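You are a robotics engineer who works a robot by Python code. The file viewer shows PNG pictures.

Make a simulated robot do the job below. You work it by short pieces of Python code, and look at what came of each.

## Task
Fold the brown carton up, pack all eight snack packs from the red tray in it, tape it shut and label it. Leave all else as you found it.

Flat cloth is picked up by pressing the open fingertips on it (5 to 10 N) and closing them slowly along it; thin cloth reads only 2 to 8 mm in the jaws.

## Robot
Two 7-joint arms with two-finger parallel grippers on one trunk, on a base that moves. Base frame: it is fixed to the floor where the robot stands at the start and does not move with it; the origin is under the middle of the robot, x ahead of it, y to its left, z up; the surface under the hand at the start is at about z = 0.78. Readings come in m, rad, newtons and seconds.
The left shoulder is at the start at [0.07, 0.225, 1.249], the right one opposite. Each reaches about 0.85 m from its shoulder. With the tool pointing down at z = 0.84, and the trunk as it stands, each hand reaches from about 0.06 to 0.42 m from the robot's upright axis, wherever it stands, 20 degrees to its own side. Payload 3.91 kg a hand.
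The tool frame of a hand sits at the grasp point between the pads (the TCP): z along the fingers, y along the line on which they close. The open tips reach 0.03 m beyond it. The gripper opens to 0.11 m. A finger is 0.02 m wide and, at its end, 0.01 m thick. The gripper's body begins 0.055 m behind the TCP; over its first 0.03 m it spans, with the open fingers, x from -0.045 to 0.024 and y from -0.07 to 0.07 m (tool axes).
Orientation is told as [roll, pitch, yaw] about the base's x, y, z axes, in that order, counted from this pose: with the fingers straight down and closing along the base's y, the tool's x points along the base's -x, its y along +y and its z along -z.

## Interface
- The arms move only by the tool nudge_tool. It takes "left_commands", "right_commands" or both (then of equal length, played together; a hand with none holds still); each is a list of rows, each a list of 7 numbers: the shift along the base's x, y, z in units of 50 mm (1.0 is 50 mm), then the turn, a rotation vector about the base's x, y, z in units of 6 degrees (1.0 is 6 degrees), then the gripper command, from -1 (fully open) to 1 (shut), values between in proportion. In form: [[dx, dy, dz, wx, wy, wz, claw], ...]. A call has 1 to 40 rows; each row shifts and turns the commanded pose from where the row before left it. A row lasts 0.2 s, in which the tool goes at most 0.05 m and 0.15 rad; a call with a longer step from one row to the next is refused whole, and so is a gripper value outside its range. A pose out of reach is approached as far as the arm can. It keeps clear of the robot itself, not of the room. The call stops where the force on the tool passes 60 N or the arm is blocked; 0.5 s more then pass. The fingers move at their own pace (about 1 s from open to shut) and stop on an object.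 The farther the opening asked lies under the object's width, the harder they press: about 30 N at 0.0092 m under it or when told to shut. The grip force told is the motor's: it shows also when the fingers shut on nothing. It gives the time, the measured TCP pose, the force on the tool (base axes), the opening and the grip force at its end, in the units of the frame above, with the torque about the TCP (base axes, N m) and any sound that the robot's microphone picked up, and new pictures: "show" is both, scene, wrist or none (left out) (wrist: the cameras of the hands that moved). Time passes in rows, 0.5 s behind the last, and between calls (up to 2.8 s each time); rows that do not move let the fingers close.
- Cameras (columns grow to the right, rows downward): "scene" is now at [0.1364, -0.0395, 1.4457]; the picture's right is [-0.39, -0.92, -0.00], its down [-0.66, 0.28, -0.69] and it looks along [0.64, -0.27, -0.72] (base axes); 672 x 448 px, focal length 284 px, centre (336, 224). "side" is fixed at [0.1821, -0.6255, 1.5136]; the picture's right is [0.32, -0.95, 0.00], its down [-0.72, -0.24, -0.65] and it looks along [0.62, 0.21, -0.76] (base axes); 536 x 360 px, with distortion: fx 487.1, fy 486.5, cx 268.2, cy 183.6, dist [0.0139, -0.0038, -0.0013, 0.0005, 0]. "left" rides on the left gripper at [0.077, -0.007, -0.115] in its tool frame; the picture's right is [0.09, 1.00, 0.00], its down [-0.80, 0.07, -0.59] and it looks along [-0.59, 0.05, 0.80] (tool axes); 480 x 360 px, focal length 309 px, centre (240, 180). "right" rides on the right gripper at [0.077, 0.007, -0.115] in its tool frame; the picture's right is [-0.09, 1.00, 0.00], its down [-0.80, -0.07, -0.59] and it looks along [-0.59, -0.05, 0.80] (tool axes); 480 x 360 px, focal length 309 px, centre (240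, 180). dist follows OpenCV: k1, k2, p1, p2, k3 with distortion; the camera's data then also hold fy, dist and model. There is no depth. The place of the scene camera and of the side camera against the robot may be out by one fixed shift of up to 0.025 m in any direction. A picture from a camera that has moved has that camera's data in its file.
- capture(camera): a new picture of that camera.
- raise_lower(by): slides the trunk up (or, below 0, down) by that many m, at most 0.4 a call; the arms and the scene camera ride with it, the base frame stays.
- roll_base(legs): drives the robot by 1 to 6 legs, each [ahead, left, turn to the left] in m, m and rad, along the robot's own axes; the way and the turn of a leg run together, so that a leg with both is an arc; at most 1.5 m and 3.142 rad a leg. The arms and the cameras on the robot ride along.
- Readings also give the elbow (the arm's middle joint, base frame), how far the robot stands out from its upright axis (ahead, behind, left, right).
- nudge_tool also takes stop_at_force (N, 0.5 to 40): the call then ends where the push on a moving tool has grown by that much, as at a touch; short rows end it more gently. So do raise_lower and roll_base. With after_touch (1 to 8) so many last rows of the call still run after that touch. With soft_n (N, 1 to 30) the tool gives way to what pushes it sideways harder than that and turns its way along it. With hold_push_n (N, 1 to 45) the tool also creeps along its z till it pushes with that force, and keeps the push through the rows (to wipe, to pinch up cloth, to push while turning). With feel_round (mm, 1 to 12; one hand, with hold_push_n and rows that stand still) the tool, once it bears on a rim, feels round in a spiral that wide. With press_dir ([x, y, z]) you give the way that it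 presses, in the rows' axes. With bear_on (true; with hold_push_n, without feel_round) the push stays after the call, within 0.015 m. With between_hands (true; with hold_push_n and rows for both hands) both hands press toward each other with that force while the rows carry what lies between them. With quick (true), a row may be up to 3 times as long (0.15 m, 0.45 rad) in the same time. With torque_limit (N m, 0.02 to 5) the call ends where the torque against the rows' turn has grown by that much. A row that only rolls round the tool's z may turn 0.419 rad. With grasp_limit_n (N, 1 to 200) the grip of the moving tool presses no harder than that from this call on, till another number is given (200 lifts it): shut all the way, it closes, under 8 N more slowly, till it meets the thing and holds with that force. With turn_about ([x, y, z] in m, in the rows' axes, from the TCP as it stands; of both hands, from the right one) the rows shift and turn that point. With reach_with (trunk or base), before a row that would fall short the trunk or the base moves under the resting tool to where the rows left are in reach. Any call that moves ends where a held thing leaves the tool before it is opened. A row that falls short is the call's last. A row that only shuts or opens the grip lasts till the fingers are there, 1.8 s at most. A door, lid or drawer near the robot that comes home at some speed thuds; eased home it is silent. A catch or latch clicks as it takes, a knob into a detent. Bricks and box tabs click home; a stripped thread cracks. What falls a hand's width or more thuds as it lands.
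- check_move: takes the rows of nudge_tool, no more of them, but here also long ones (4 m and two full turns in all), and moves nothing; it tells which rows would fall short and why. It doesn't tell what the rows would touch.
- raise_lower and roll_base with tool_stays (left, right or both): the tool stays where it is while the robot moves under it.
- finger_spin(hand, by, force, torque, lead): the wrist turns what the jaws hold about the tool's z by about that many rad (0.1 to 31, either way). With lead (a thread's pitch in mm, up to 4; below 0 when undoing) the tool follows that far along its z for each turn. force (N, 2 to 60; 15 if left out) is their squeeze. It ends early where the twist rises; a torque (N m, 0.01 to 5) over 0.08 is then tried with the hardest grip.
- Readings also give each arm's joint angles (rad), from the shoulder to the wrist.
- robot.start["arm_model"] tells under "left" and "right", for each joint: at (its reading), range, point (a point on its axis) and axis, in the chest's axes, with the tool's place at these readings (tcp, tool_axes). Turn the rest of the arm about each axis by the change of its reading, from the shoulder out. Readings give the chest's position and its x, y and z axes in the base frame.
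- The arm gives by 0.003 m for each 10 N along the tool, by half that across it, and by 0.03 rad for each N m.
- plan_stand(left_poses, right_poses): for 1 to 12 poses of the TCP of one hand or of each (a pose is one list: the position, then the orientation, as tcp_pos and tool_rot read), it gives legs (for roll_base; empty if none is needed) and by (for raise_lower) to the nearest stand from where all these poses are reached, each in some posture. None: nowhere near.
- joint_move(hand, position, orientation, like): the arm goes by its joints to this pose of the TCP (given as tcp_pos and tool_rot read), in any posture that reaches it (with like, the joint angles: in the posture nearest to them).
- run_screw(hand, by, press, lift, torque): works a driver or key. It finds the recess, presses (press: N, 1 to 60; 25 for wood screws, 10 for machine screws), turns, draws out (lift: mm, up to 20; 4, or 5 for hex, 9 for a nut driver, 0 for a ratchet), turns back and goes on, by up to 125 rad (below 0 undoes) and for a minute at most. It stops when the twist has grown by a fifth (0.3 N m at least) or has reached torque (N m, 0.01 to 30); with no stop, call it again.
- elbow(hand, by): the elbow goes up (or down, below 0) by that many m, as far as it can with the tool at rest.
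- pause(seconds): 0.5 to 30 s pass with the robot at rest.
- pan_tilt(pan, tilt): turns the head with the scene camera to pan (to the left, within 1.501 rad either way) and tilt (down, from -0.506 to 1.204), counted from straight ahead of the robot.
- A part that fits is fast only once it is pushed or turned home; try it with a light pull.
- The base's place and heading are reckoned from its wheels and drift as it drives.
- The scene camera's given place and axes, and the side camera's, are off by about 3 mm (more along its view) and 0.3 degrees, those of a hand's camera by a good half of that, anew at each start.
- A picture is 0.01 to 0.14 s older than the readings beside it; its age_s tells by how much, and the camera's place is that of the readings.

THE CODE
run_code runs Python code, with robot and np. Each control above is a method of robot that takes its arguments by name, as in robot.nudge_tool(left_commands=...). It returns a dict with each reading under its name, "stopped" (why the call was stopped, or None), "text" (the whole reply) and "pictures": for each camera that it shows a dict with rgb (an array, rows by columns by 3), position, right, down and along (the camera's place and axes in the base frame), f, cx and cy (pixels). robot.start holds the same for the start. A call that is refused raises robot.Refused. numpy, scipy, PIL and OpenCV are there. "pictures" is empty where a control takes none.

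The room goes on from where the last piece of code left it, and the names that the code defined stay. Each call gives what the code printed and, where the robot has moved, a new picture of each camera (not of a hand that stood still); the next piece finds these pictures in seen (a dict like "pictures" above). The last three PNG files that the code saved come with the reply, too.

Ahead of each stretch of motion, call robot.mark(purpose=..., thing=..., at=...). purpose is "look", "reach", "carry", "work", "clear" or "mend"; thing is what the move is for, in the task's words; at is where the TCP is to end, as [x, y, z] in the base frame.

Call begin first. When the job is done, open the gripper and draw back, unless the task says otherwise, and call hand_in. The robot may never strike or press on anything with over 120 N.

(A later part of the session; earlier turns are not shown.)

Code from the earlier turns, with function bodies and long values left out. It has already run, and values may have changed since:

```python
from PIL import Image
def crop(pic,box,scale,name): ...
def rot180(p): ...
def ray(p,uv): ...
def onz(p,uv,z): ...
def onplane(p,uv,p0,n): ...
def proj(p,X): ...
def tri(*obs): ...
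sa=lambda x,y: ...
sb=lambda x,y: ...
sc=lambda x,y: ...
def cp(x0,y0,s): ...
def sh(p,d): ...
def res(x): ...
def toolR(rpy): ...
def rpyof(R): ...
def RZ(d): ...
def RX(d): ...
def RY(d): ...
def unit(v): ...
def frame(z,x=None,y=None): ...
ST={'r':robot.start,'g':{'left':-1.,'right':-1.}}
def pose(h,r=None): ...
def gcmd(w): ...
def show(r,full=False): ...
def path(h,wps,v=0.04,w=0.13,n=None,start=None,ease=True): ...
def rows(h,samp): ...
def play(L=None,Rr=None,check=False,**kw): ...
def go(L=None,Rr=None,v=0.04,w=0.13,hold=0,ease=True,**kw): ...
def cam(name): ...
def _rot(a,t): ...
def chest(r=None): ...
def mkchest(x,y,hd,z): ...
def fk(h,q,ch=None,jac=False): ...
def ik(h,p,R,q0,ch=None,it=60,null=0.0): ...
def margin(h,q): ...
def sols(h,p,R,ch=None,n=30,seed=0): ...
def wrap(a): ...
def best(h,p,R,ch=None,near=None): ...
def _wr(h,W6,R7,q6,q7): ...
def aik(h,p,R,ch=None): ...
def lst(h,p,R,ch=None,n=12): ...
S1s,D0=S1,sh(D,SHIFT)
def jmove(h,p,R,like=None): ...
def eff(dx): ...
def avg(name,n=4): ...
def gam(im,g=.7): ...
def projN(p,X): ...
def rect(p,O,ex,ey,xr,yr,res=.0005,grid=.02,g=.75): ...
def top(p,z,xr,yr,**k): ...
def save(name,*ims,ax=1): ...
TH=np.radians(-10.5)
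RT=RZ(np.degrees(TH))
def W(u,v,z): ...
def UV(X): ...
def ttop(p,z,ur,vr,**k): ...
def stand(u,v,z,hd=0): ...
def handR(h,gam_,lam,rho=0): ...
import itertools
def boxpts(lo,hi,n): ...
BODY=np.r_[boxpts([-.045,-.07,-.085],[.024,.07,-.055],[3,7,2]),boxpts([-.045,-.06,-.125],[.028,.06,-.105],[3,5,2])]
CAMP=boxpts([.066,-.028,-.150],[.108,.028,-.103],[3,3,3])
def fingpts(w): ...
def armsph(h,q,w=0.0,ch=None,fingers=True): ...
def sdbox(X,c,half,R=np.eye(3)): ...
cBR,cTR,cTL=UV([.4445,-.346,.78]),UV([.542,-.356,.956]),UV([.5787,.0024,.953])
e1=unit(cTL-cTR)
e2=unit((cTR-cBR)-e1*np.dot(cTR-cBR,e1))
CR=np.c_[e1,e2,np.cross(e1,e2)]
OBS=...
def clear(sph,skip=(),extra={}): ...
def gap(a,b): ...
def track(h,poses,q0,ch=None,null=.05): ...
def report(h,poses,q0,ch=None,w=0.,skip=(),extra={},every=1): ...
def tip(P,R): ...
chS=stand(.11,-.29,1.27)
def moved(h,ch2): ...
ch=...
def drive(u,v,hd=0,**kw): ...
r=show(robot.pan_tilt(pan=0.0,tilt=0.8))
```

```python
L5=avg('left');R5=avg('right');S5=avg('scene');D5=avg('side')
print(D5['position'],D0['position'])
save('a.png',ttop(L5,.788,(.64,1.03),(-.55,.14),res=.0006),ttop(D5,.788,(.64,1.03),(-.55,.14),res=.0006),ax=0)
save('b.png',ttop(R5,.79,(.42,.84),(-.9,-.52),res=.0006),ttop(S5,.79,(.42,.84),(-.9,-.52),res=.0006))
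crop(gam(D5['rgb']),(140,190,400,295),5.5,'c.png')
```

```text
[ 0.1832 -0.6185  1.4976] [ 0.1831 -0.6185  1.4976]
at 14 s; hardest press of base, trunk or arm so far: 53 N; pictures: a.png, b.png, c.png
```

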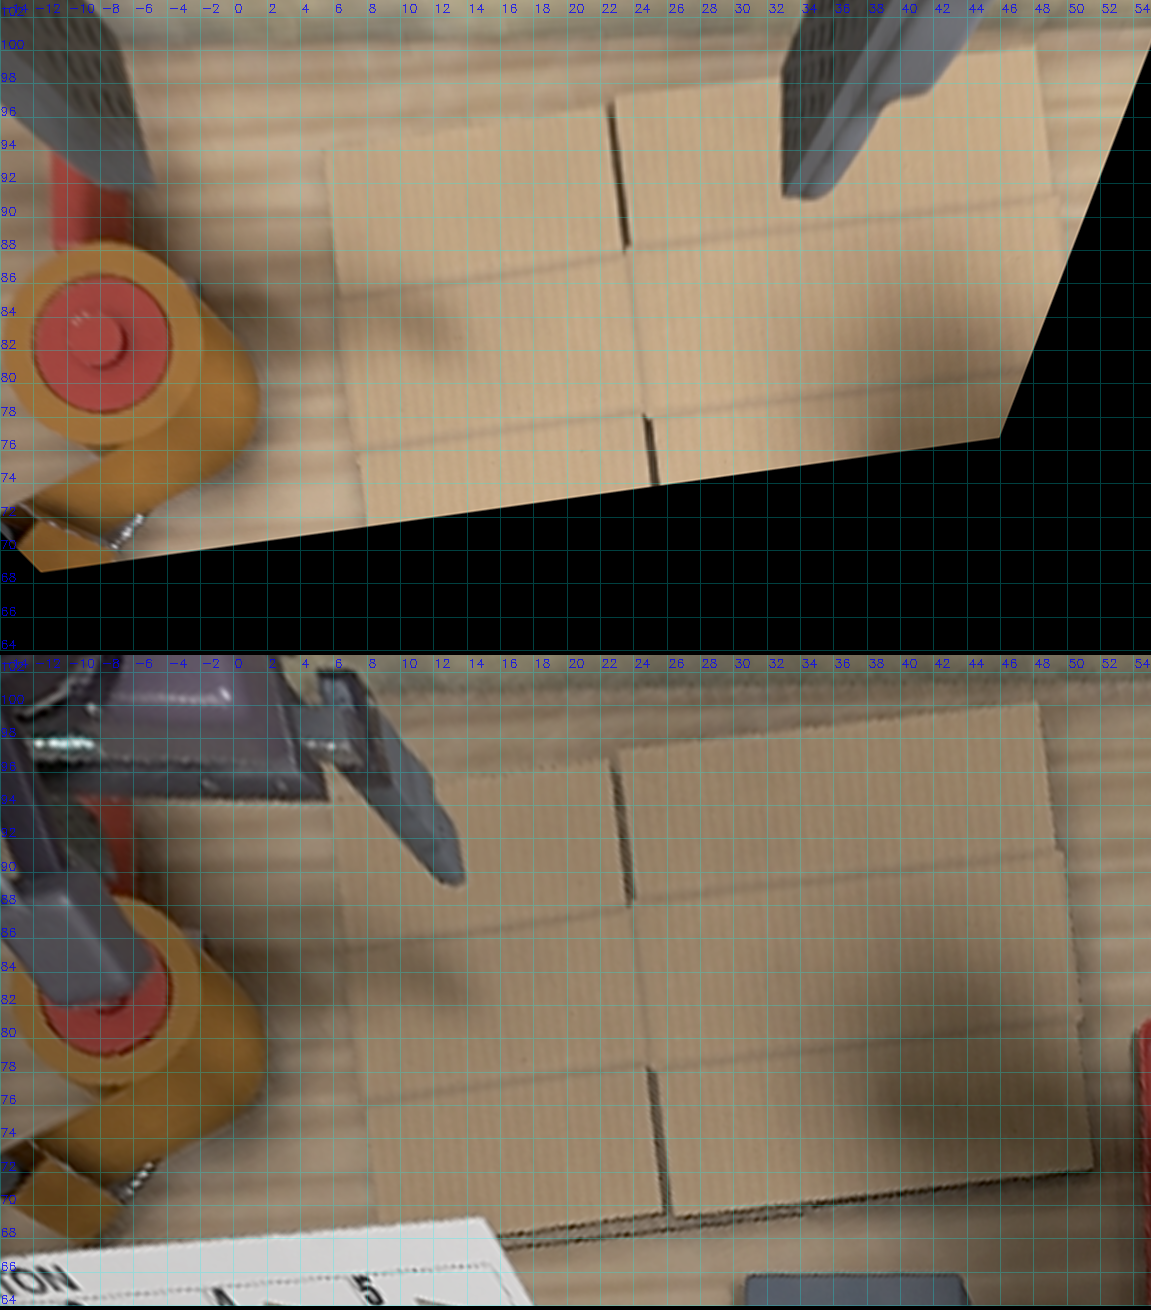

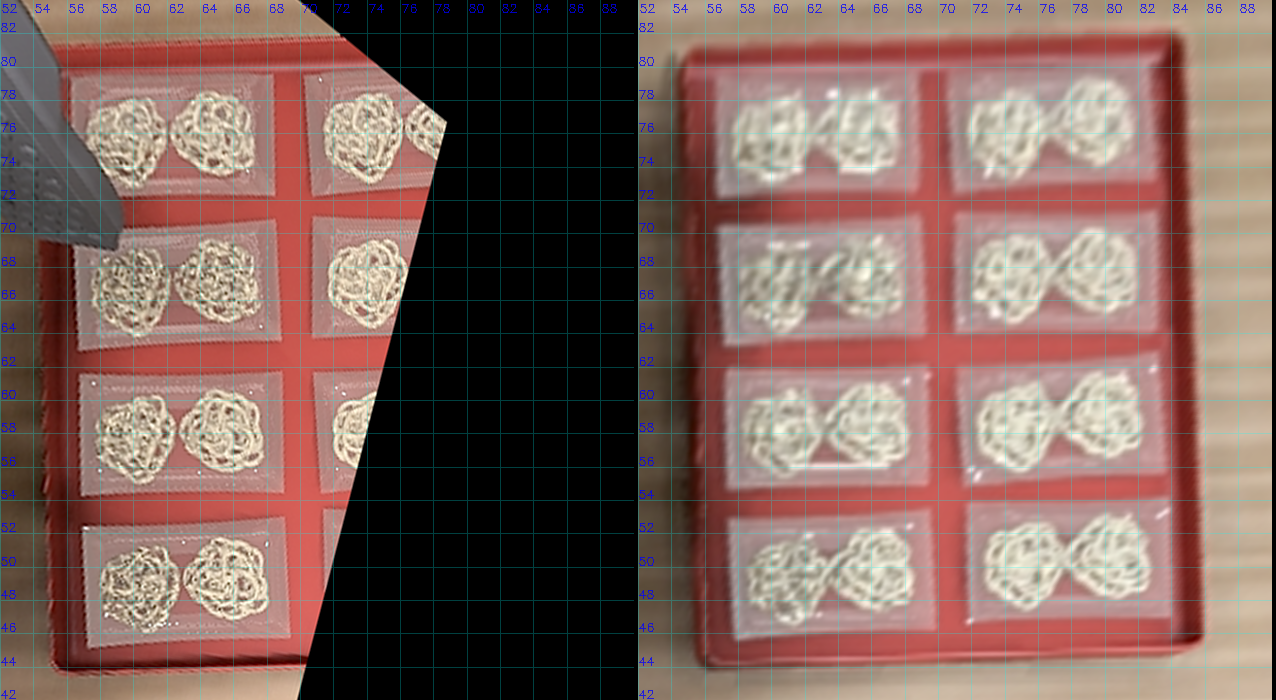

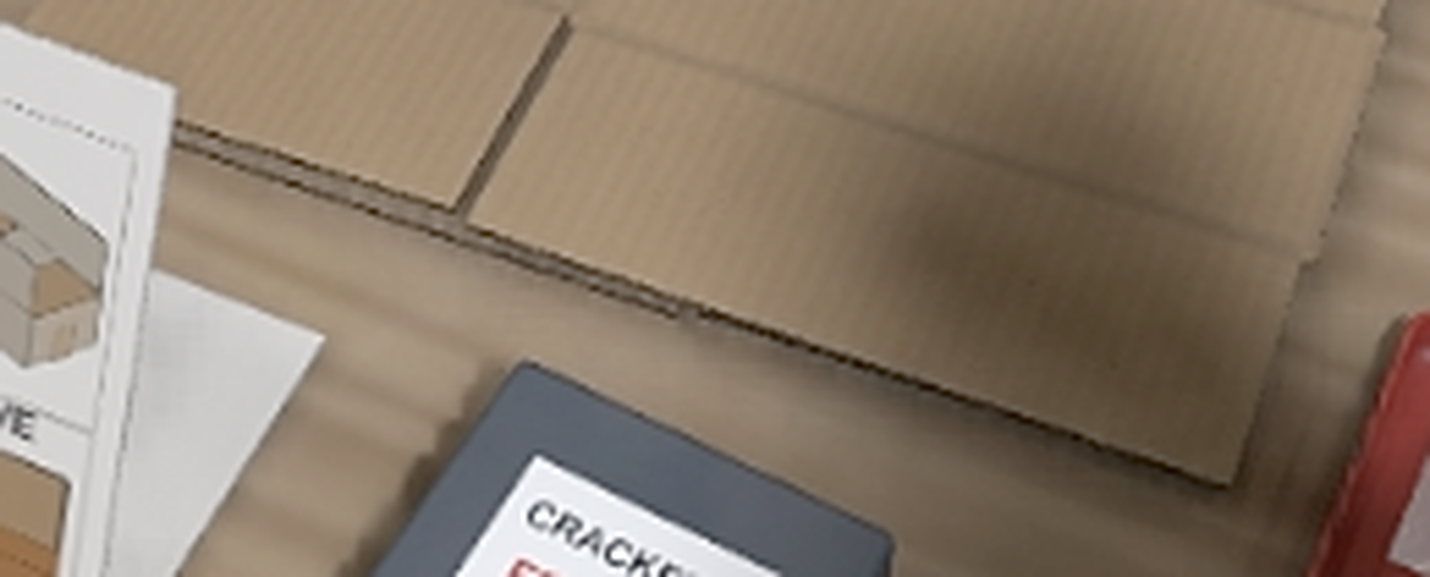

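```python
CH=6.9
CY=RZ(CH);ea=RT@CY@np.array([1.,0,0]);eb=RT@CY@np.array([0,1.,0]);EZ=np.array([0,0,1.])
A0=W(.805,-.066,.78);C0_=W(.860,-.503,.78)
RL=CY@handR('left',22,12);RR=CY@handR('right',32,2)
def lowest(R,w=0.):
    F=fingpts(w)@R.T;return F[np.argmin(F[:,2])]
print(lowest(RL),lowest(RR))
pL=A0+.022*eb-.03*RL[:,2]*[1,1,0]+EZ*(-lowest(RL)[2]);pR=C0_-.022*eb-.01*ea-.03*RR[:,2]*[1,1,0]+EZ*(-lowest(RR)[2])
print(UV(pL),UV(pR))
def qnow(h): return np.array(ST['r'][h+'_joint angles'])
def jpath(h,qg,w=.11,n=9,**k):
    q0=qnow(h)
    for f in np.linspace(0,1,n):
        q=q0+f*(qg-q0);print('  ',h,round(f,2),UV(fk(h,q)[0]).round(3),clear(armsph(h,q,w),**k))
G={}
for h,p,R,like in(('left',pL,RL,[1.15,.6,-1.3,1.0,-.8,0,0]),('right',pR,RR,[1.1,.5,-1.3,1.0,-.66,-.3,.1])):
    q,m,E=best(h,p+[0,0,.17],R,near=np.array(like));print(h,q,m,UV(E));G[h]=q;jpath(h,q)
```

```text
[ 0.0018  0.0034 -0.0333] [ 0.0062 -0.0094 -0.0316]
[ 0.7907 -0.0393  0.8133] [ 0.8371 -0.529   0.8116]
left [ 1.1383  0.55   -1.2998  0.871  -0.9177 -0.2007  0.2008] 0.5483907142500526 [0.419  0.0806 1.2846]
   left 0.0 [ 0.666 -0.233  1.087] (0.121, 'card')
   left 0.12 [ 0.712 -0.232  1.081] (0.141, 'card')
   left 0.25 [ 0.75  -0.231  1.073] (0.132, 'card')
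   left 0.38 [ 0.78  -0.226  1.059] (0.12, 'card')
   left 0.5 [ 0.801 -0.211  1.04 ] (0.125, 'card')
   left 0.62 [ 0.812 -0.185  1.018] (0.13, 'card')
   left 0.75 [ 0.814 -0.146  0.999] (0.131, 'card')
   left 0.88 [ 0.806 -0.096  0.985] (0.125, 'gun')
   left 1.0 [ 0.79  -0.04   0.981] (0.095, 'gun')
right [ 1.1434  0.4817 -1.3479  0.7655 -0.7271 -0.2407 -0.0667] 0.5816927465539056 [ 0.4329 -0.6314  1.2806]
   right 0.0 [ 0.485 -0.684  1.118] (0.257, 'shelf')
   right 0.12 [ 0.52  -0.732  1.105] (0.255, 'shelf')
   right 0.25 [ 0.547 -0.763  1.074] (0.228, 'tray')
   right 0.38 [ 0.576 -0.768  1.029] (0.18, 'tray')
   right 0.5 [ 0.614 -0.746  0.982] (0.132, 'tray')
   right 0.62 [ 0.66  -0.7    0.946] (0.094, 'tray')
   right 0.75 [ 0.714 -0.642  0.93 ] (0.075, 'tray')
   right 0.88 [ 0.774 -0.582  0.939] (0.08, 'tray')
   right 1.0 [ 0.836 -0.53   0.98 ] (0.111, 'wall')
at 14 s; hardest press of base, trunk or arm so far: 53 N; pictures: none, as the robot has not moved
```

```python
for h,p,R,like in(('right',pR,RR,[1.2,.5,-1.4,.95,-.7,-.25,0]),('left',pL,RL,[1.2,.6,-1.4,1.0,-.85,0,0.2])):
    q,m,E=best(h,p+[0,0,.21],R,near=np.array(like));print(h,q,m)
    robot.mark(purpose='reach',thing='brown carton, '+h+' folded edge',at=(p+[0,0,.21]).tolist())
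    try: r=jmove(h,p+[0,0,.21],R,q)
    except robot.Refused as e: print('refused',e);break
```

```text
right [ 1.2038  0.5391 -1.3497  0.8739 -0.8079 -0.2674  0.    ] 0.6391165865171539
t 18.1 stopped None base [0.0541, -0.3012, -0.181] chest z 1.3928
  left [0.6094, -0.3497, 1.0898] rpy [  7.8 -18.4  -7.1] F [-0.1, -0.4, 0.6] T [0.0, -0.01, 0.01] w 0.1099 gf 0.2 
     q [0.522, 0.049, -0.646, 1.593, 0.162, -1.824, 0.515] el [0.3227, -0.118, 1.1369]
  right [0.7268, -0.6728, 1.0221] rpy [-31.9  -1.5  87.4] F [-0.6, 0.0, 0.2] T [0.0, 0.0, 0.02] w 0.1098 gf 0.1 
     q [1.189, 0.52, -1.312, 0.845, -0.812, -0.283, -0.031] el [0.3088, -0.707, 1.2925]
   hardest press of base, trunk or arm so far : 53 N
   stops so far : 2
left [ 1.2531  0.6063 -1.417   0.9823 -0.9604 -0.1517  0.3333] 0.5057026173043864
t 21.4 stopped None base [0.0541, -0.3012, -0.181] chest z 1.3927
  left [0.7693, -0.1821, 1.0232] rpy [ 22.4 -11.  -98.1] F [-0.1, 0.9, 0.2] T [-0.04, -0.01, -0.01] w 0.1099 gf 0.0 
     q [1.234, 0.592, -1.374, 0.951, -0.972, -0.169, 0.298] el [0.4333, 0.0128, 1.308]
  right [0.7263, -0.6718, 1.0225] rpy [-31.9  -1.6  87.3] F [0.9, 0.1, 0.5] T [-0.01, 0.0, 0.02] w 0.1098 gf 0.0 
     q [1.19, 0.522, -1.312, 0.848, -0.813, -0.284, -0.031] el [0.3087, -0.7096, 1.2934]
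   hardest press of base, trunk or arm so far : 53 N
   stops so far : 2
at 21 s; hardest press of base, trunk or arm so far: 53 N; pictures: scene, right, left, side
```

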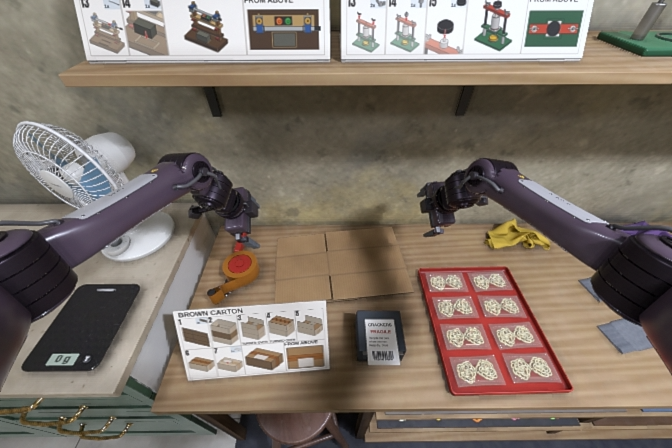

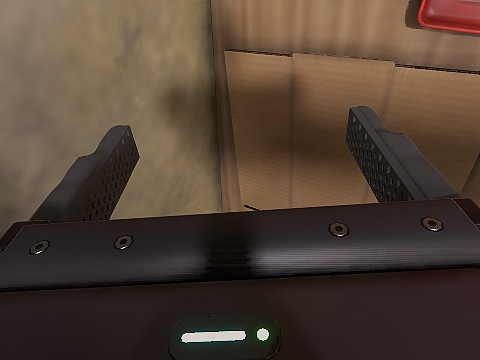

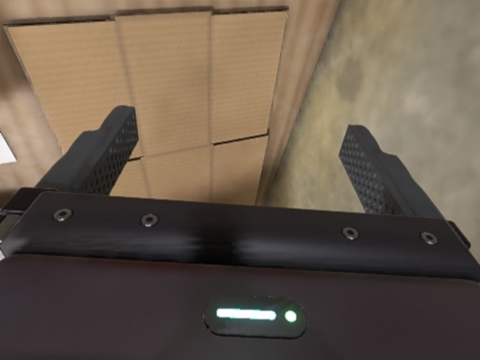

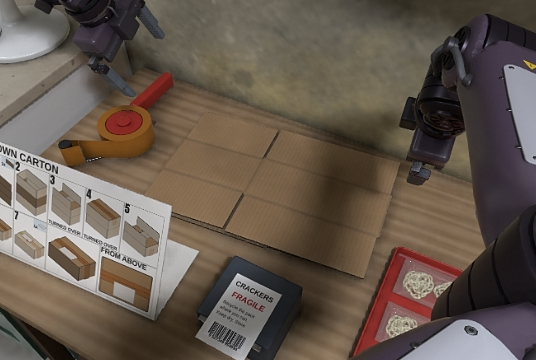

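```python
L6=avg('left');R6=avg('right');S6=avg('scene');D6=avg('side')
robot.mark(purpose='reach',thing='brown carton, folded edges',at=(pL+[0,0,.07]).tolist())
r=show(robot.raise_lower(by=-0.14))
L7=avg('left');R7=avg('right')
save('a.png',*[ttop(p,.783,(.66,.96),(-.14,.0),res=.0004,grid=.01) for p in(L6,L7,D6)])
save('b.png',*[ttop(p,.787,(.72,1.02),(-.56,-.42),res=.0004,grid=.01) for p in(R6,R7,D6)])
```

```text
t 23.6 stopped None base [0.0541, -0.3012, -0.181] chest z 1.2524
  left [0.7702, -0.1826, 0.8846] rpy [ 22.5 -11.1 -98.1] F [-0.3, 0.9, 0.6] T [0.0, 0.0, 0.02] w 0.1099 gf 0.1 
     q [1.241, 0.592, -1.386, 0.949, -0.969, -0.162, 0.304] el [0.4322, 0.0155, 1.1707]
  right [0.727, -0.6722, 0.8815] rpy [-32.   -1.7  87.4] F [0.3, 0.4, 0.1] T [0.01, -0.03, 0.01] w 0.1098 gf 0.1 
     q [1.192, 0.52, -1.314, 0.843, -0.813, -0.281, -0.031] el [0.3068, -0.7094, 1.158]
   hardest press of base, trunk or arm so far : 53 N
   stops so far : 2
at 24 s; hardest press of base, trunk or arm so far: 53 N; pictures: scene, right, left, side, a.png, b.png
```

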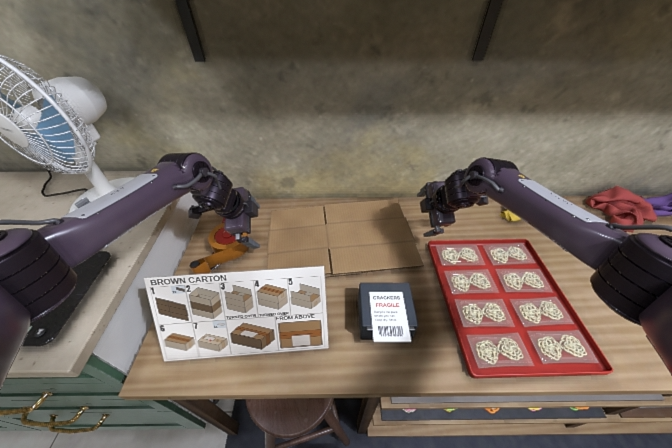

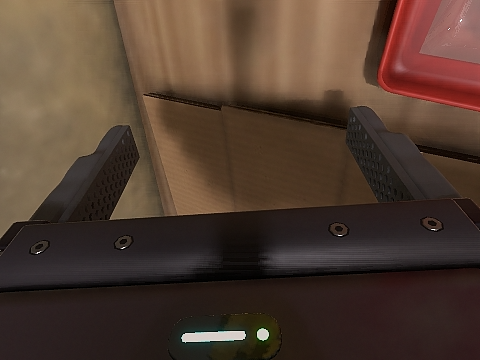

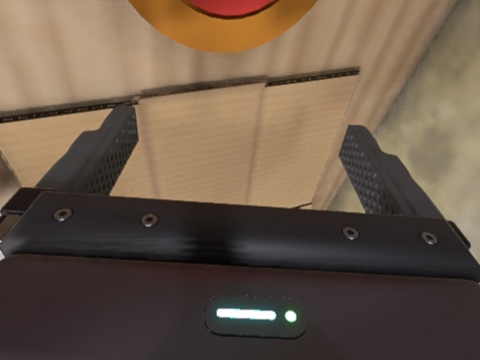

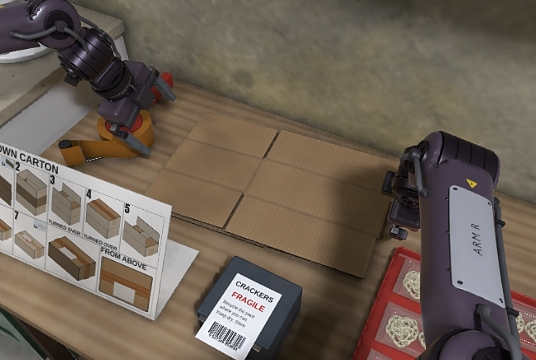

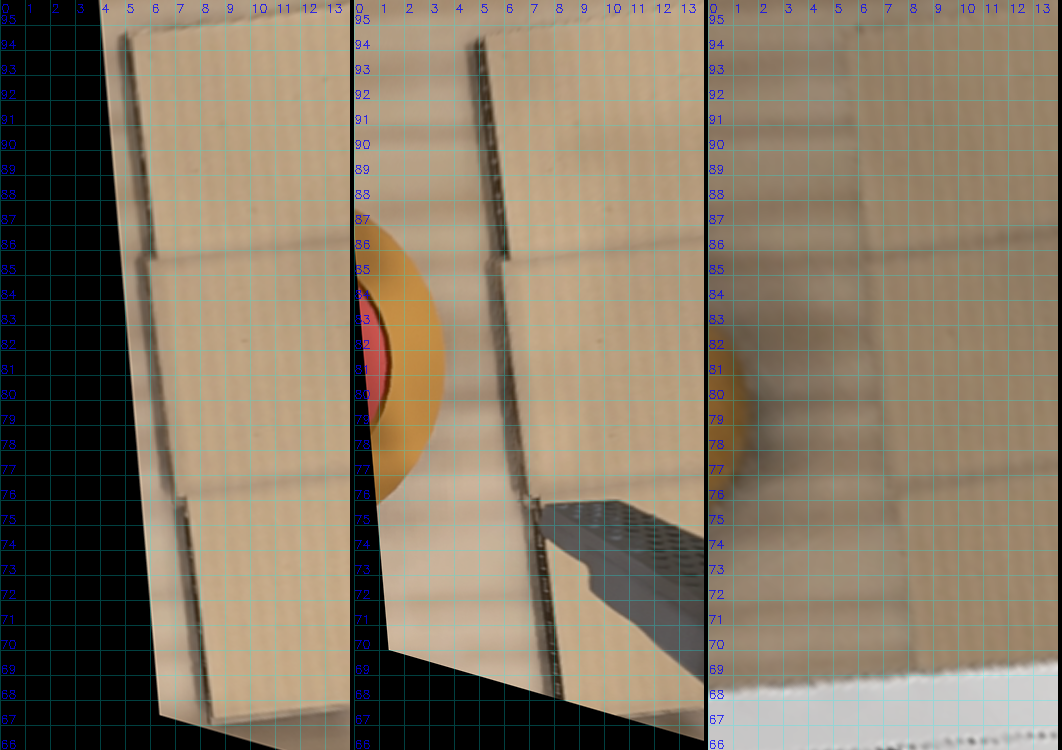

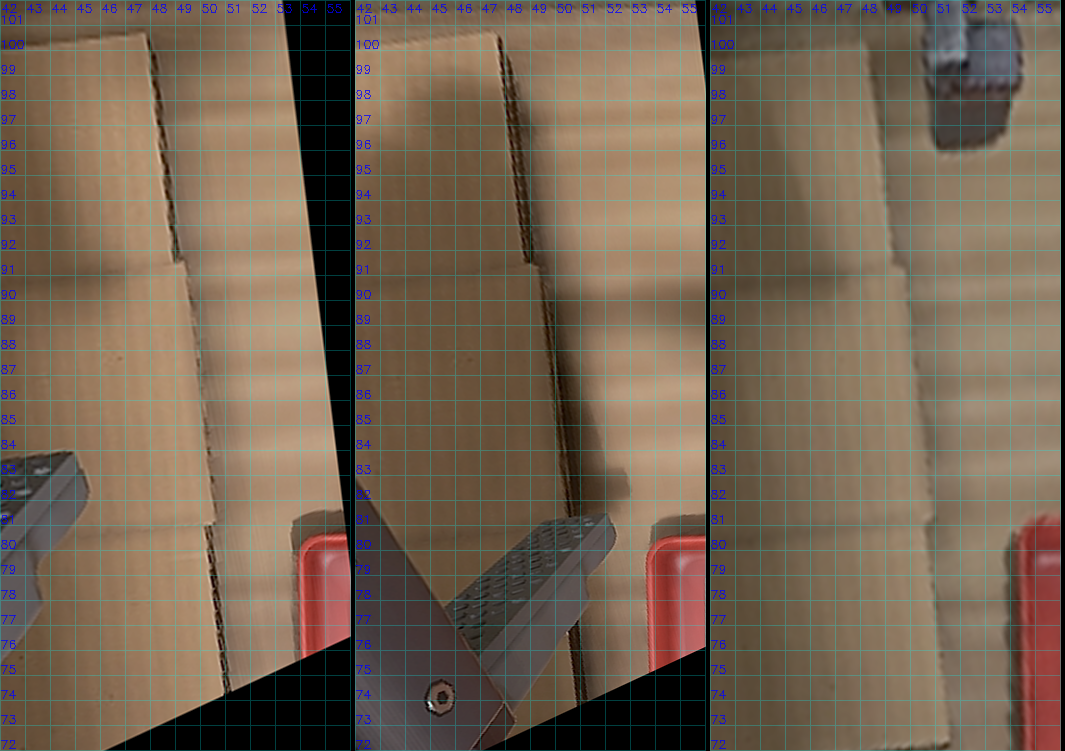

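```python
A0=W(.809,-.0635,.78);C0_=W(.862,-.500,.78)
RL=CY@handR('left',20,2);RR=CY@handR('right',32,1)
def place(R,P,inward,w=0.):
    """TCP so that the lowest finger corner is at P's height and along-edge place, and the tip's inner side at P"""
    F=fingpts(w)@R.T;lo=F[np.argmin(F[:,2])];T=F[F[:,2]<lo[2]+.012]
    o=lo-inward*(lo@inward)+inward*(T@inward).max()
    return np.array(P)-o
pL=place(RL,A0+.004*eb-.003*ea,-eb);pR=place(RR,C0_-.006*eb-.008*ea,eb)
print(UV(pL),UV(pR))
robot.mark(purpose='reach',thing='brown carton, folded edges',at=pL.tolist())
go(L=[(pL+[0,0,.045],RL,0.03),(pL+[0,0,.010],RL,0)],Rr=[(pR+[0,0,.055],RR,0.03),(pR+[0,0,.012],RR,0)],v=.015,hold=2)
r=go(L=[(pL-[0,0,.008],RL)],Rr=[(pR+[0,0,.004],RR)],v=.002,ease=False,stop_at_force=3)
print('left lowest z',pose('left')[0][2]+lowest(pose('left')[1])[2],'right',pose('right')[0][2]+lowest(pose('right')[1])[2])
```

```text
[ 0.8042 -0.0489  0.8123] [ 0.8494 -0.5182  0.8114]
t 25.8 stopped None base [0.0541, -0.3012, -0.181] chest z 1.2524
  left [0.7834, -0.1951, 0.8213] rpy [ 20.1  -2.  -94.5] F [-0.5, 0.6, 0.4] T [-0.01, -0.02, -0.02] w 0.0001 gf 22.8 
     q [1.22, 0.314, -1.48, 0.56, -0.923, -0.22, 0.246] el [0.444, -0.0696, 1.1548]
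  right [0.7399, -0.6667, 0.8246] rpy [-31.9  -1.   87. ] F [0.3, -0.1, 0.8] T [0.01, -0.01, 0.05] w 0.0 gf 23.7 
     q [1.145, 0.342, -1.354, 0.543, -0.686, -0.197, -0.134] el [0.3292, -0.6619, 1.1358]
   left_mean force : [0.19, 0.14, 0.03]
   right_mean force : [-0.04, -0.06, 0.07]
   left joints allow a turn about the tool's z of : [4.014, -6.283]
   right joints allow a turn about the tool's z of : [6.283, -3.84]
   hardest press of base, trunk or arm so far : 53 N
   stops so far : 2
  err left [ 1.6 -0.4 -1. ] mm 0.2 deg
  err right [-0.9 -2.4  1.2] mm 0.2 deg
t 27.7 stopped stopped in row 7 (left hand): the force on the tool changed by as much as was asked; the commanded pose now lies on the row's line, as far along as the tool got base [0.0541, -0.3012, -0.181] chest z 1.2523
  left [0.7815, -0.1957, 0.8125] rpy [ 20.1  -2.  -94.4] F [-1.2, -0.5, 0.0] T [0.03, 0.01, -0.04] w 0.0001 gf 23.6 
     q [1.206, 0.298, -1.484, 0.531, -0.906, -0.211, 0.232] el [0.4443, -0.0728, 1.1492]
  right [0.7406, -0.6648, 0.8189] rpy [-31.9  -1.   87. ] F [-0.4, -0.3, -0.9] T [-0.01, -0.03, -0.02] w 0.0 gf 23.7 
     q [1.143, 0.319, -1.358, 0.504, -0.674, -0.185, -0.145] el [0.3336, -0.6575, 1.1354]
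   left joints allow a turn about the tool's z of : [4.014, -6.283]
   right joints allow a turn about the tool's z of : [6.283, -3.84]
   hardest press of base, trunk or arm so far : 53 N
   stops so far : 2
   stopped in row 7 (left hand) : the force on the tool changed by as much as was asked; the commanded pose now lies on the row's line, as far along as the tool got
  err left [-0.3 -1.   8.2] mm 0.2 deg
  err right [-0.2 -0.5  3.5] mm 0.2 deg
left lowest z 0.780216583436285 right 0.7874541199544763
at 28 s; hardest press of base, trunk or arm so far: 53 N; pictures: scene, right, left, side
```

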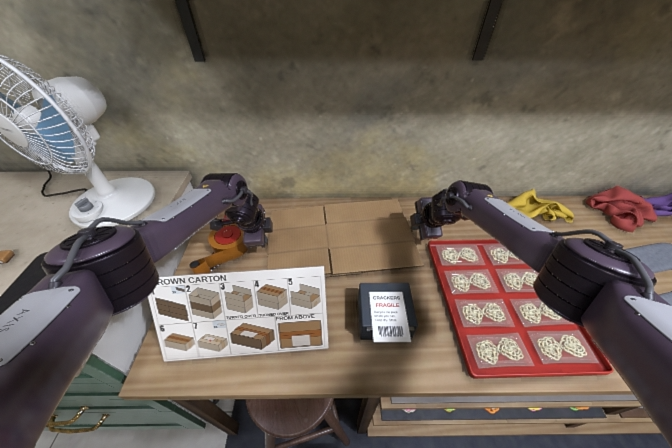

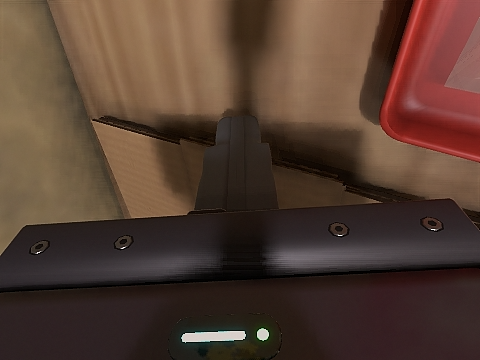

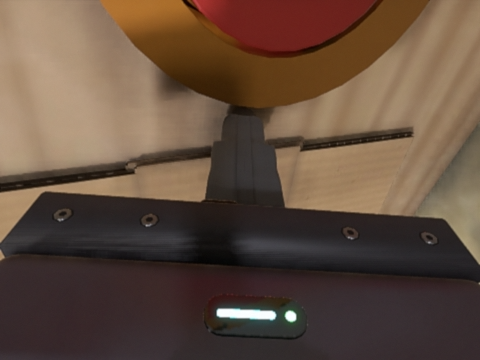

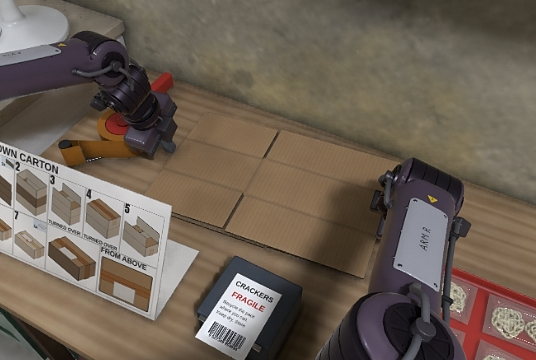

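```python
L8=avg('left');R8=avg('right')
def cr(p,box,s,g=.6): return np.array(Image.fromarray(gam(p['rgb'],g)).crop(box).resize((int((box[2]-box[0])*s),int((box[3]-box[1])*s)),Image.LANCZOS))
save('a.png',cr(L8,(110,90,430,190),4.5),cr(L7,(110,50,430,120),4.5),ax=0)
save('b.png',cr(R8,(80,95,400,210),4.5,.45),cr(R7,(80,80,400,150),4.5,.45),ax=0)
for h,p in(('left',L8),('right',R8)):
    P_,R_=pose(h);print(h,[proj(p,P_+R_@[x,y,.03]).round(0) for x in(.01,-.01) for y in(-.01,.01)])
```

```text
left [array([225., 113.]), array([265., 116.]), array([223., 147.]), array([260., 150.])]
right [array([223., 117.]), array([262., 114.]), array([227., 151.]), array([264., 148.])]
at 28 s; hardest press of base, trunk or arm so far: 53 N; pictures: a.png, b.png
```

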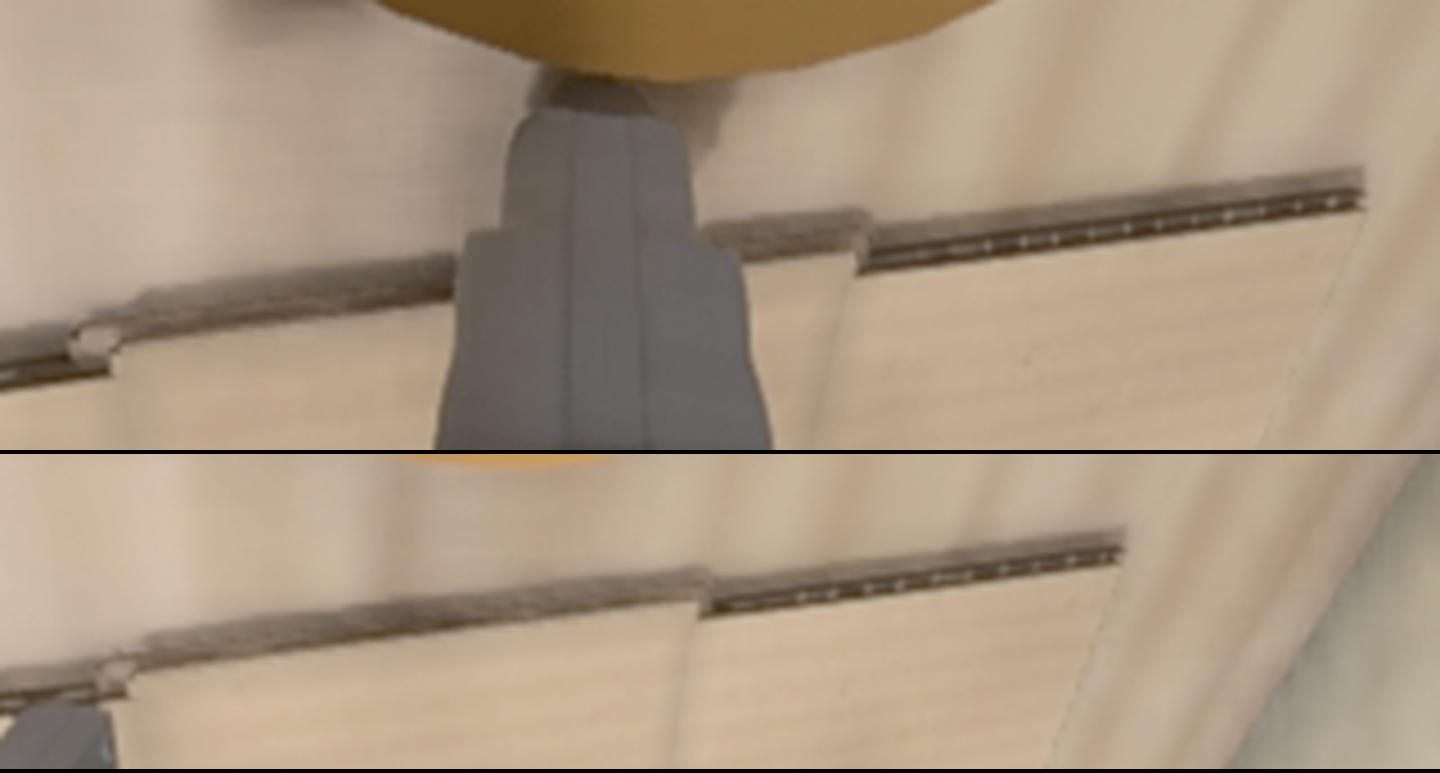

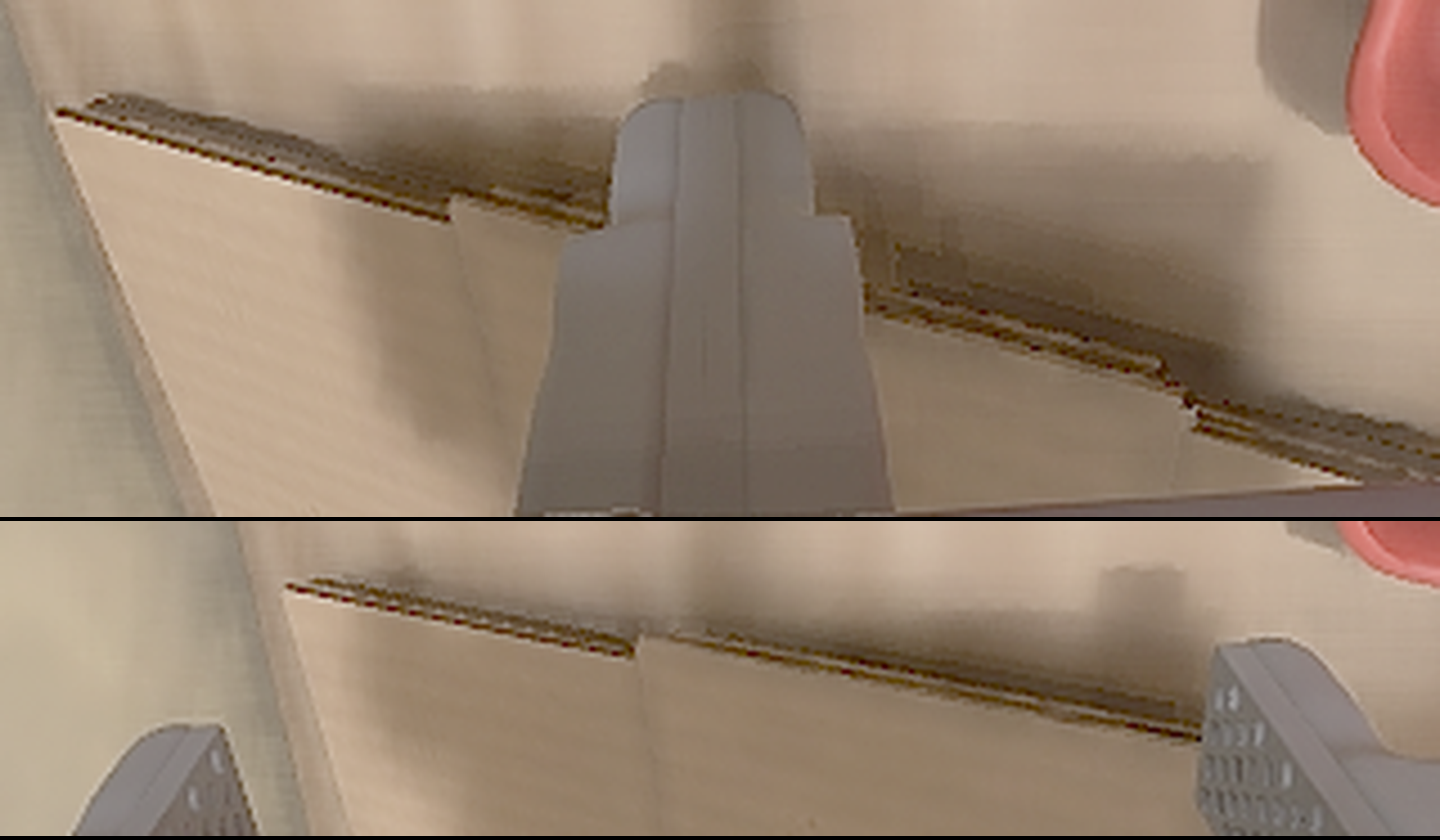

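```python
a=cp(110,90,4.5);b=lambda x,y:cp(110,50,4.5)(x,y-454)
for k,o in{'A flap far corner top':[(L8,a(1367,211)),(L7,b(1124,563))],'A notch far':[(L8,a(858,275)),(L7,b(699,618))],'A notch near':[(L8,a(110,374)),(L7,b(130,697))]}.items():
    X,e=tri(*o);print(k,UV(X),e)
a=cp(80,95,4.5);b=lambda x,y:cp(80,80,4.5)(x,y-521)
for k,o in{'C flap far corner top':[(R8,a(53,114)),(R7,b(284,588))],'C notch far':[(R8,a(451,221)),(R7,b(636,659))]}.items():
    X,e=tri(*o);print(k,UV(X),e)
print(UV(onz(R8,a(1195,402),.79)),UV(onz(R8,a(452,197),.79)))
show(ST['r']);
```

```text
A flap far corner top [ 0.952  -0.0552  0.7778] [0.0006, 0.0006]
A notch far [ 0.86   -0.0661  0.7772] [0.0006, 0.0006]
A notch near [ 0.7596 -0.0654  0.7951] [0.0002, 0.0002]
C flap far corner top [ 0.9914 -0.4864  0.7994] [0.0003, 0.0003]
C notch far [ 0.9072 -0.4959  0.798 ] [0.0005, 0.0005]
[ 0.8092 -0.5049  0.79  ] [ 0.9145 -0.4932  0.79  ]
t 27.7 stopped stopped in row 7 (left hand): the force on the tool changed by as much as was asked; the commanded pose now lies on the row's line, as far along as the tool got base [0.0541, -0.3012, -0.181] chest z 1.2523
  left [0.7815, -0.1957, 0.8125] rpy [ 20.1  -2.  -94.4] F [-1.2, -0.5, 0.0] T [0.03, 0.01, -0.04] w 0.0001 gf 23.6 
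     q [1.206, 0.298, -1.484, 0.531, -0.906, -0.211, 0.232] el [0.4443, -0.0728, 1.1492]
  right [0.7406, -0.6648, 0.8189] rpy [-31.9  -1.   87. ] F [-0.4, -0.3, -0.9] T [-0.01, -0.03, -0.02] w 0.0 gf 23.7 
     q [1.143, 0.319, -1.358, 0.504, -0.674, -0.185, -0.145] el [0.3336, -0.6575, 1.1354]
   left joints allow a turn about the tool's z of : [4.014, -6.283]
   right joints allow a turn about the tool's z of : [6.283, -3.84]
   hardest press of base, trunk or arm so far : 53 N
   stops so far : 2
   stopped in row 7 (left hand) : the force on the tool changed by as much as was asked; the commanded pose now lies on the row's line, as far along as the tool got
at 28 s; hardest press of base, trunk or arm so far: 53 N; pictures: none, as the robot has not moved
```

```python
robot.mark(purpose='work',thing='brown carton: press it open between the hands',at=(pose('right')[0]+.015*eb).tolist())
pl,Rl=pose('left');pr,Rr_=pose('right')
go(L=[(pl-[0,0,.002]-.002*eb,RL)],Rr=[(pr-[0,0,.005]+.003*eb,RR)],v=.003,hold=1)
r=go(Rr=[(pose('right')[0]+.024*eb,RR)],v=.002,ease=False,stop_at_force=8)
print(UV(pose('left')[0]),UV(pose('right')[0]))
```

```text
t 29.2 stopped None base [0.0542, -0.3012, -0.181] chest z 1.2524
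  left [0.7826, -0.1974, 0.8119] rpy [ 20.3  -1.4 -93.9] F [0.5, 1.3, 2.9] T [0.04, -0.01, -0.02] w 0.0001 gf 23.8 
     q [1.204, 0.29, -1.485, 0.527, -0.902, -0.227, 0.243] el [0.4392, -0.0754, 1.1472]
  right [0.7416, -0.6603, 0.8138] rpy [-31.9  -1.   87.1] F [0.5, -0.6, -0.2] T [-0.04, -0.01, -0.01] w 0.0 gf 23.2 
     q [1.136, 0.305, -1.36, 0.489, -0.663, -0.182, -0.15] el [0.3322, -0.6513, 1.1318]
   left joints allow a turn about the tool's z of : [4.014, -6.283]
   right joints allow a turn about the tool's z of : [6.283, -3.84]
   hardest press of base, trunk or arm so far : 53 N
   stops so far : 2
  err left [1.2 0.3 1.4] mm 0.7 deg
  err right [ 0.8  1.5 -0.1] mm 0.3 deg
t 31.4 stopped stopped in row 8 (right hand): the force on the tool changed by as much as was asked; the commanded pose now lies on the row's line, as far along as the tool got base [0.0541, -0.3011, -0.179] chest z 1.2523
  left [0.7814, -0.1939, 0.8111] rpy [ 20.1  -1.1 -93.7] F [0.0, 0.7, -0.7] T [0.02, -0.01, 0.0] w 0.0001 gf 23.6 
     q [1.206, 0.293, -1.487, 0.532, -0.904, -0.234, 0.246] el [0.4435, -0.0758, 1.1482]
  right [0.7414, -0.6539, 0.8125] rpy [-32.2  -0.3  86.6] F [-0.3, -0.1, 0.4] T [0.02, -0.02, 0.01] w 0.0 gf 23.3 
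     q [1.127, 0.316, -1.356, 0.532, -0.654, -0.222, -0.131] el [0.3293, -0.6549, 1.1275]
   right joints allow a turn about the tool's z of : [6.283, -3.84]
   hardest press of base, trunk or arm so far : 53 N
   stops so far : 2
   stopped in row 8 (right hand) : the force on the tool changed by as much as was asked; the commanded pose now lies on the row's line, as far along as the tool got
  err right [ -1.7 -17.6  -1.3] mm 0.6 deg
[ 0.8037 -0.0483  0.8111] [ 0.8481 -0.5078  0.8125]
at 31 s; hardest press of base, trunk or arm so far: 53 N; pictures: scene, right, side
```

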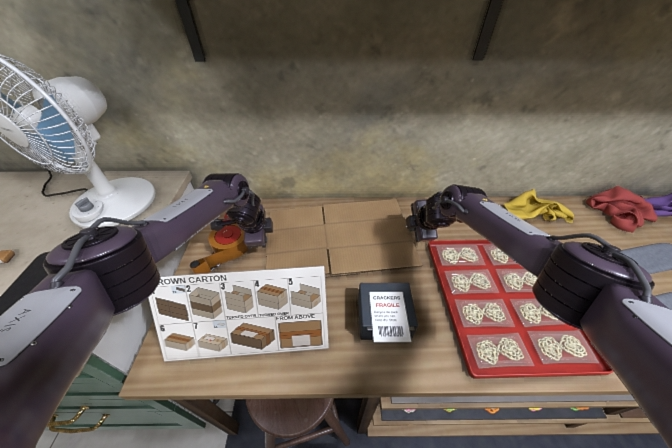

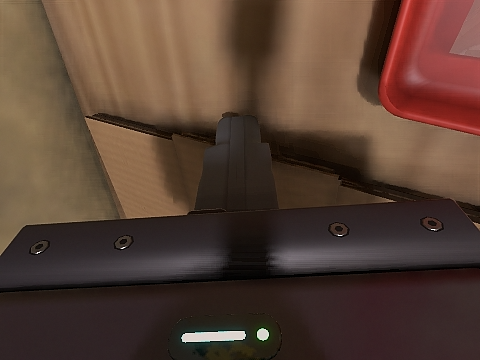

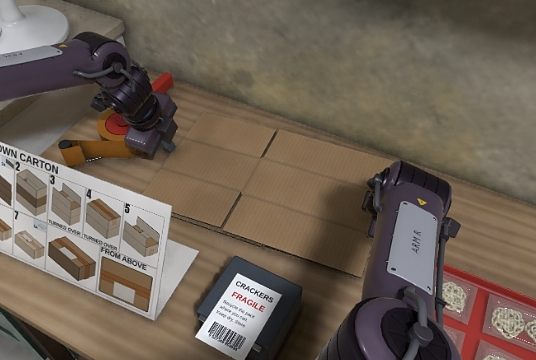

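```python
L9=avg('left');R9=avg('right')
save('a.png',cr(L9,(110,90,430,190),4.5),cr(R9,(80,95,400,210),4.5,.45),ax=0)
save('b.png',ttop(L9,.783,(.70,.96),(-.12,-.02),res=.0004,grid=.01),ttop(R9,.79,(.75,1.01),(-.54,-.44),res=.0004,grid=.01,g=.5))
for h in('left','right'):
    P_,R_=pose(h);print(h,[UV(P_+R_@[x,y,.03]).round(4) for x in(.01,-.01) for y in(-.01,.01)])
```

```text
left [array([ 0.8035, -0.0388,  0.7793]), array([ 0.8221, -0.0365,  0.7862]), array([ 0.8058, -0.0587,  0.7797]), array([ 0.8245, -0.0563,  0.7866])]
right [array([ 0.8736, -0.5146,  0.7924]), array([ 0.8568, -0.5166,  0.7817]), array([ 0.8712, -0.4948,  0.7925]), array([ 0.8544, -0.4968,  0.7818])]
at 31 s; hardest press of base, trunk or arm so far: 53 N; pictures: a.png, b.png
```

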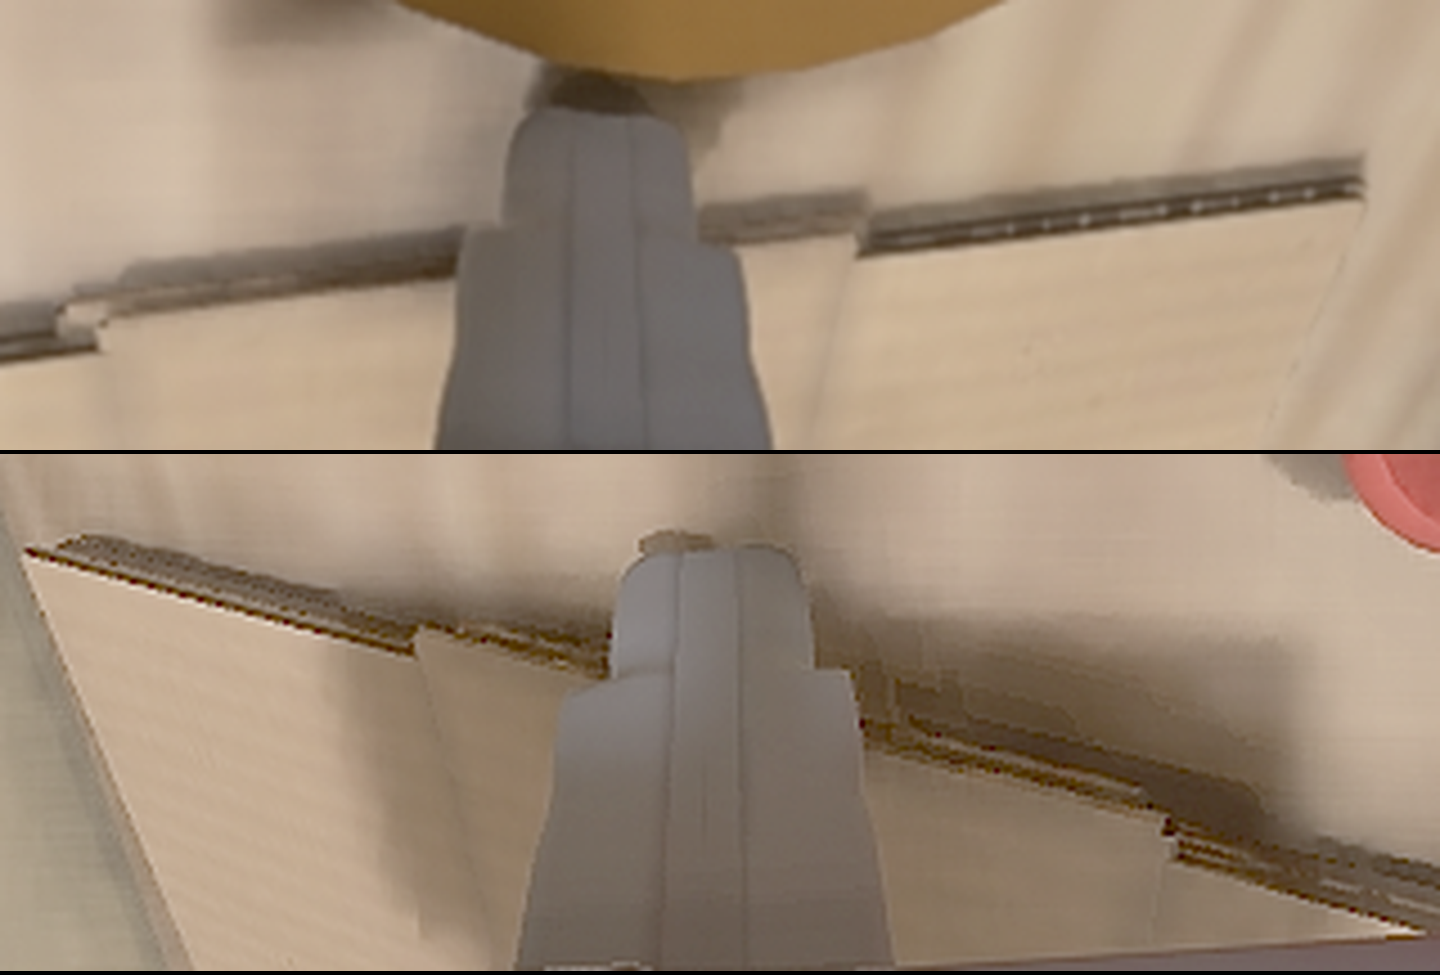

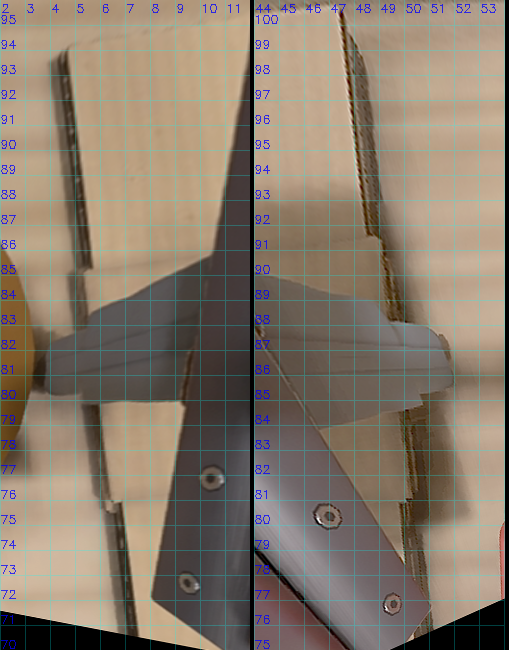

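```python
WW=.176;LL=.262
pr0,_=pose('right');pl0,_=pose('left')
def arcC(th,pre=.003,th0=3): 
    t,t0=np.radians([th,th0]);return pr0+WW*((np.cos(t0)-np.cos(t))*eb+(np.sin(t)-np.sin(t0))*EZ)+pre*eb
smR=[(arcC(3,.003),RR,1.)]+[(arcC(t,.004),RR,1.) for t in(4,6,9,12,16,20,25,30,35)]
smL=[(pl0-[0,0,.001],RL,1.)]*len(smR)
robot.mark(purpose='work',thing='brown carton: press it open between the hands',at=smR[-1][0].tolist())
r=play(smL,smR,stop_at_force=32)
```

```text
t 36.0 stopped None base [0.0542, -0.3012, -0.181] chest z 1.2524
  left [0.7825, -0.1896, 0.812] rpy [ 20.2  -1.5 -93.7] F [1.4, 9.3, 0.2] T [0.21, 0.0, 0.08] w 0.0001 gf 23.3 
     q [1.204, 0.3, -1.484, 0.527, -0.902, -0.222, 0.236] el [0.4426, -0.0726, 1.1457]
  right [0.7427, -0.6225, 0.9066] rpy [-32.2  -0.6  86.6] F [-0.9, -7.8, 3.8] T [-0.2, 0.01, -0.09] w 0.0 gf 23.5 
     q [1.22, 0.429, -1.278, 0.848, -0.864, -0.393, 0.024] el [0.3252, -0.6913, 1.1633]
   left joints allow a turn about the tool's z of : [4.014, -6.283]
   right joints allow a turn about the tool's z of : [5.411, -3.84]
   hardest press of base, trunk or arm so far : 53 N
   stops so far : 2
  err left [1.1 4.3 1.9] mm 0.7 deg
  err right [-0.9 -4.1  2.4] mm 0.5 deg
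at 36 s; hardest press of base, trunk or arm so far: 53 N; pictures: scene, right, left, side
```

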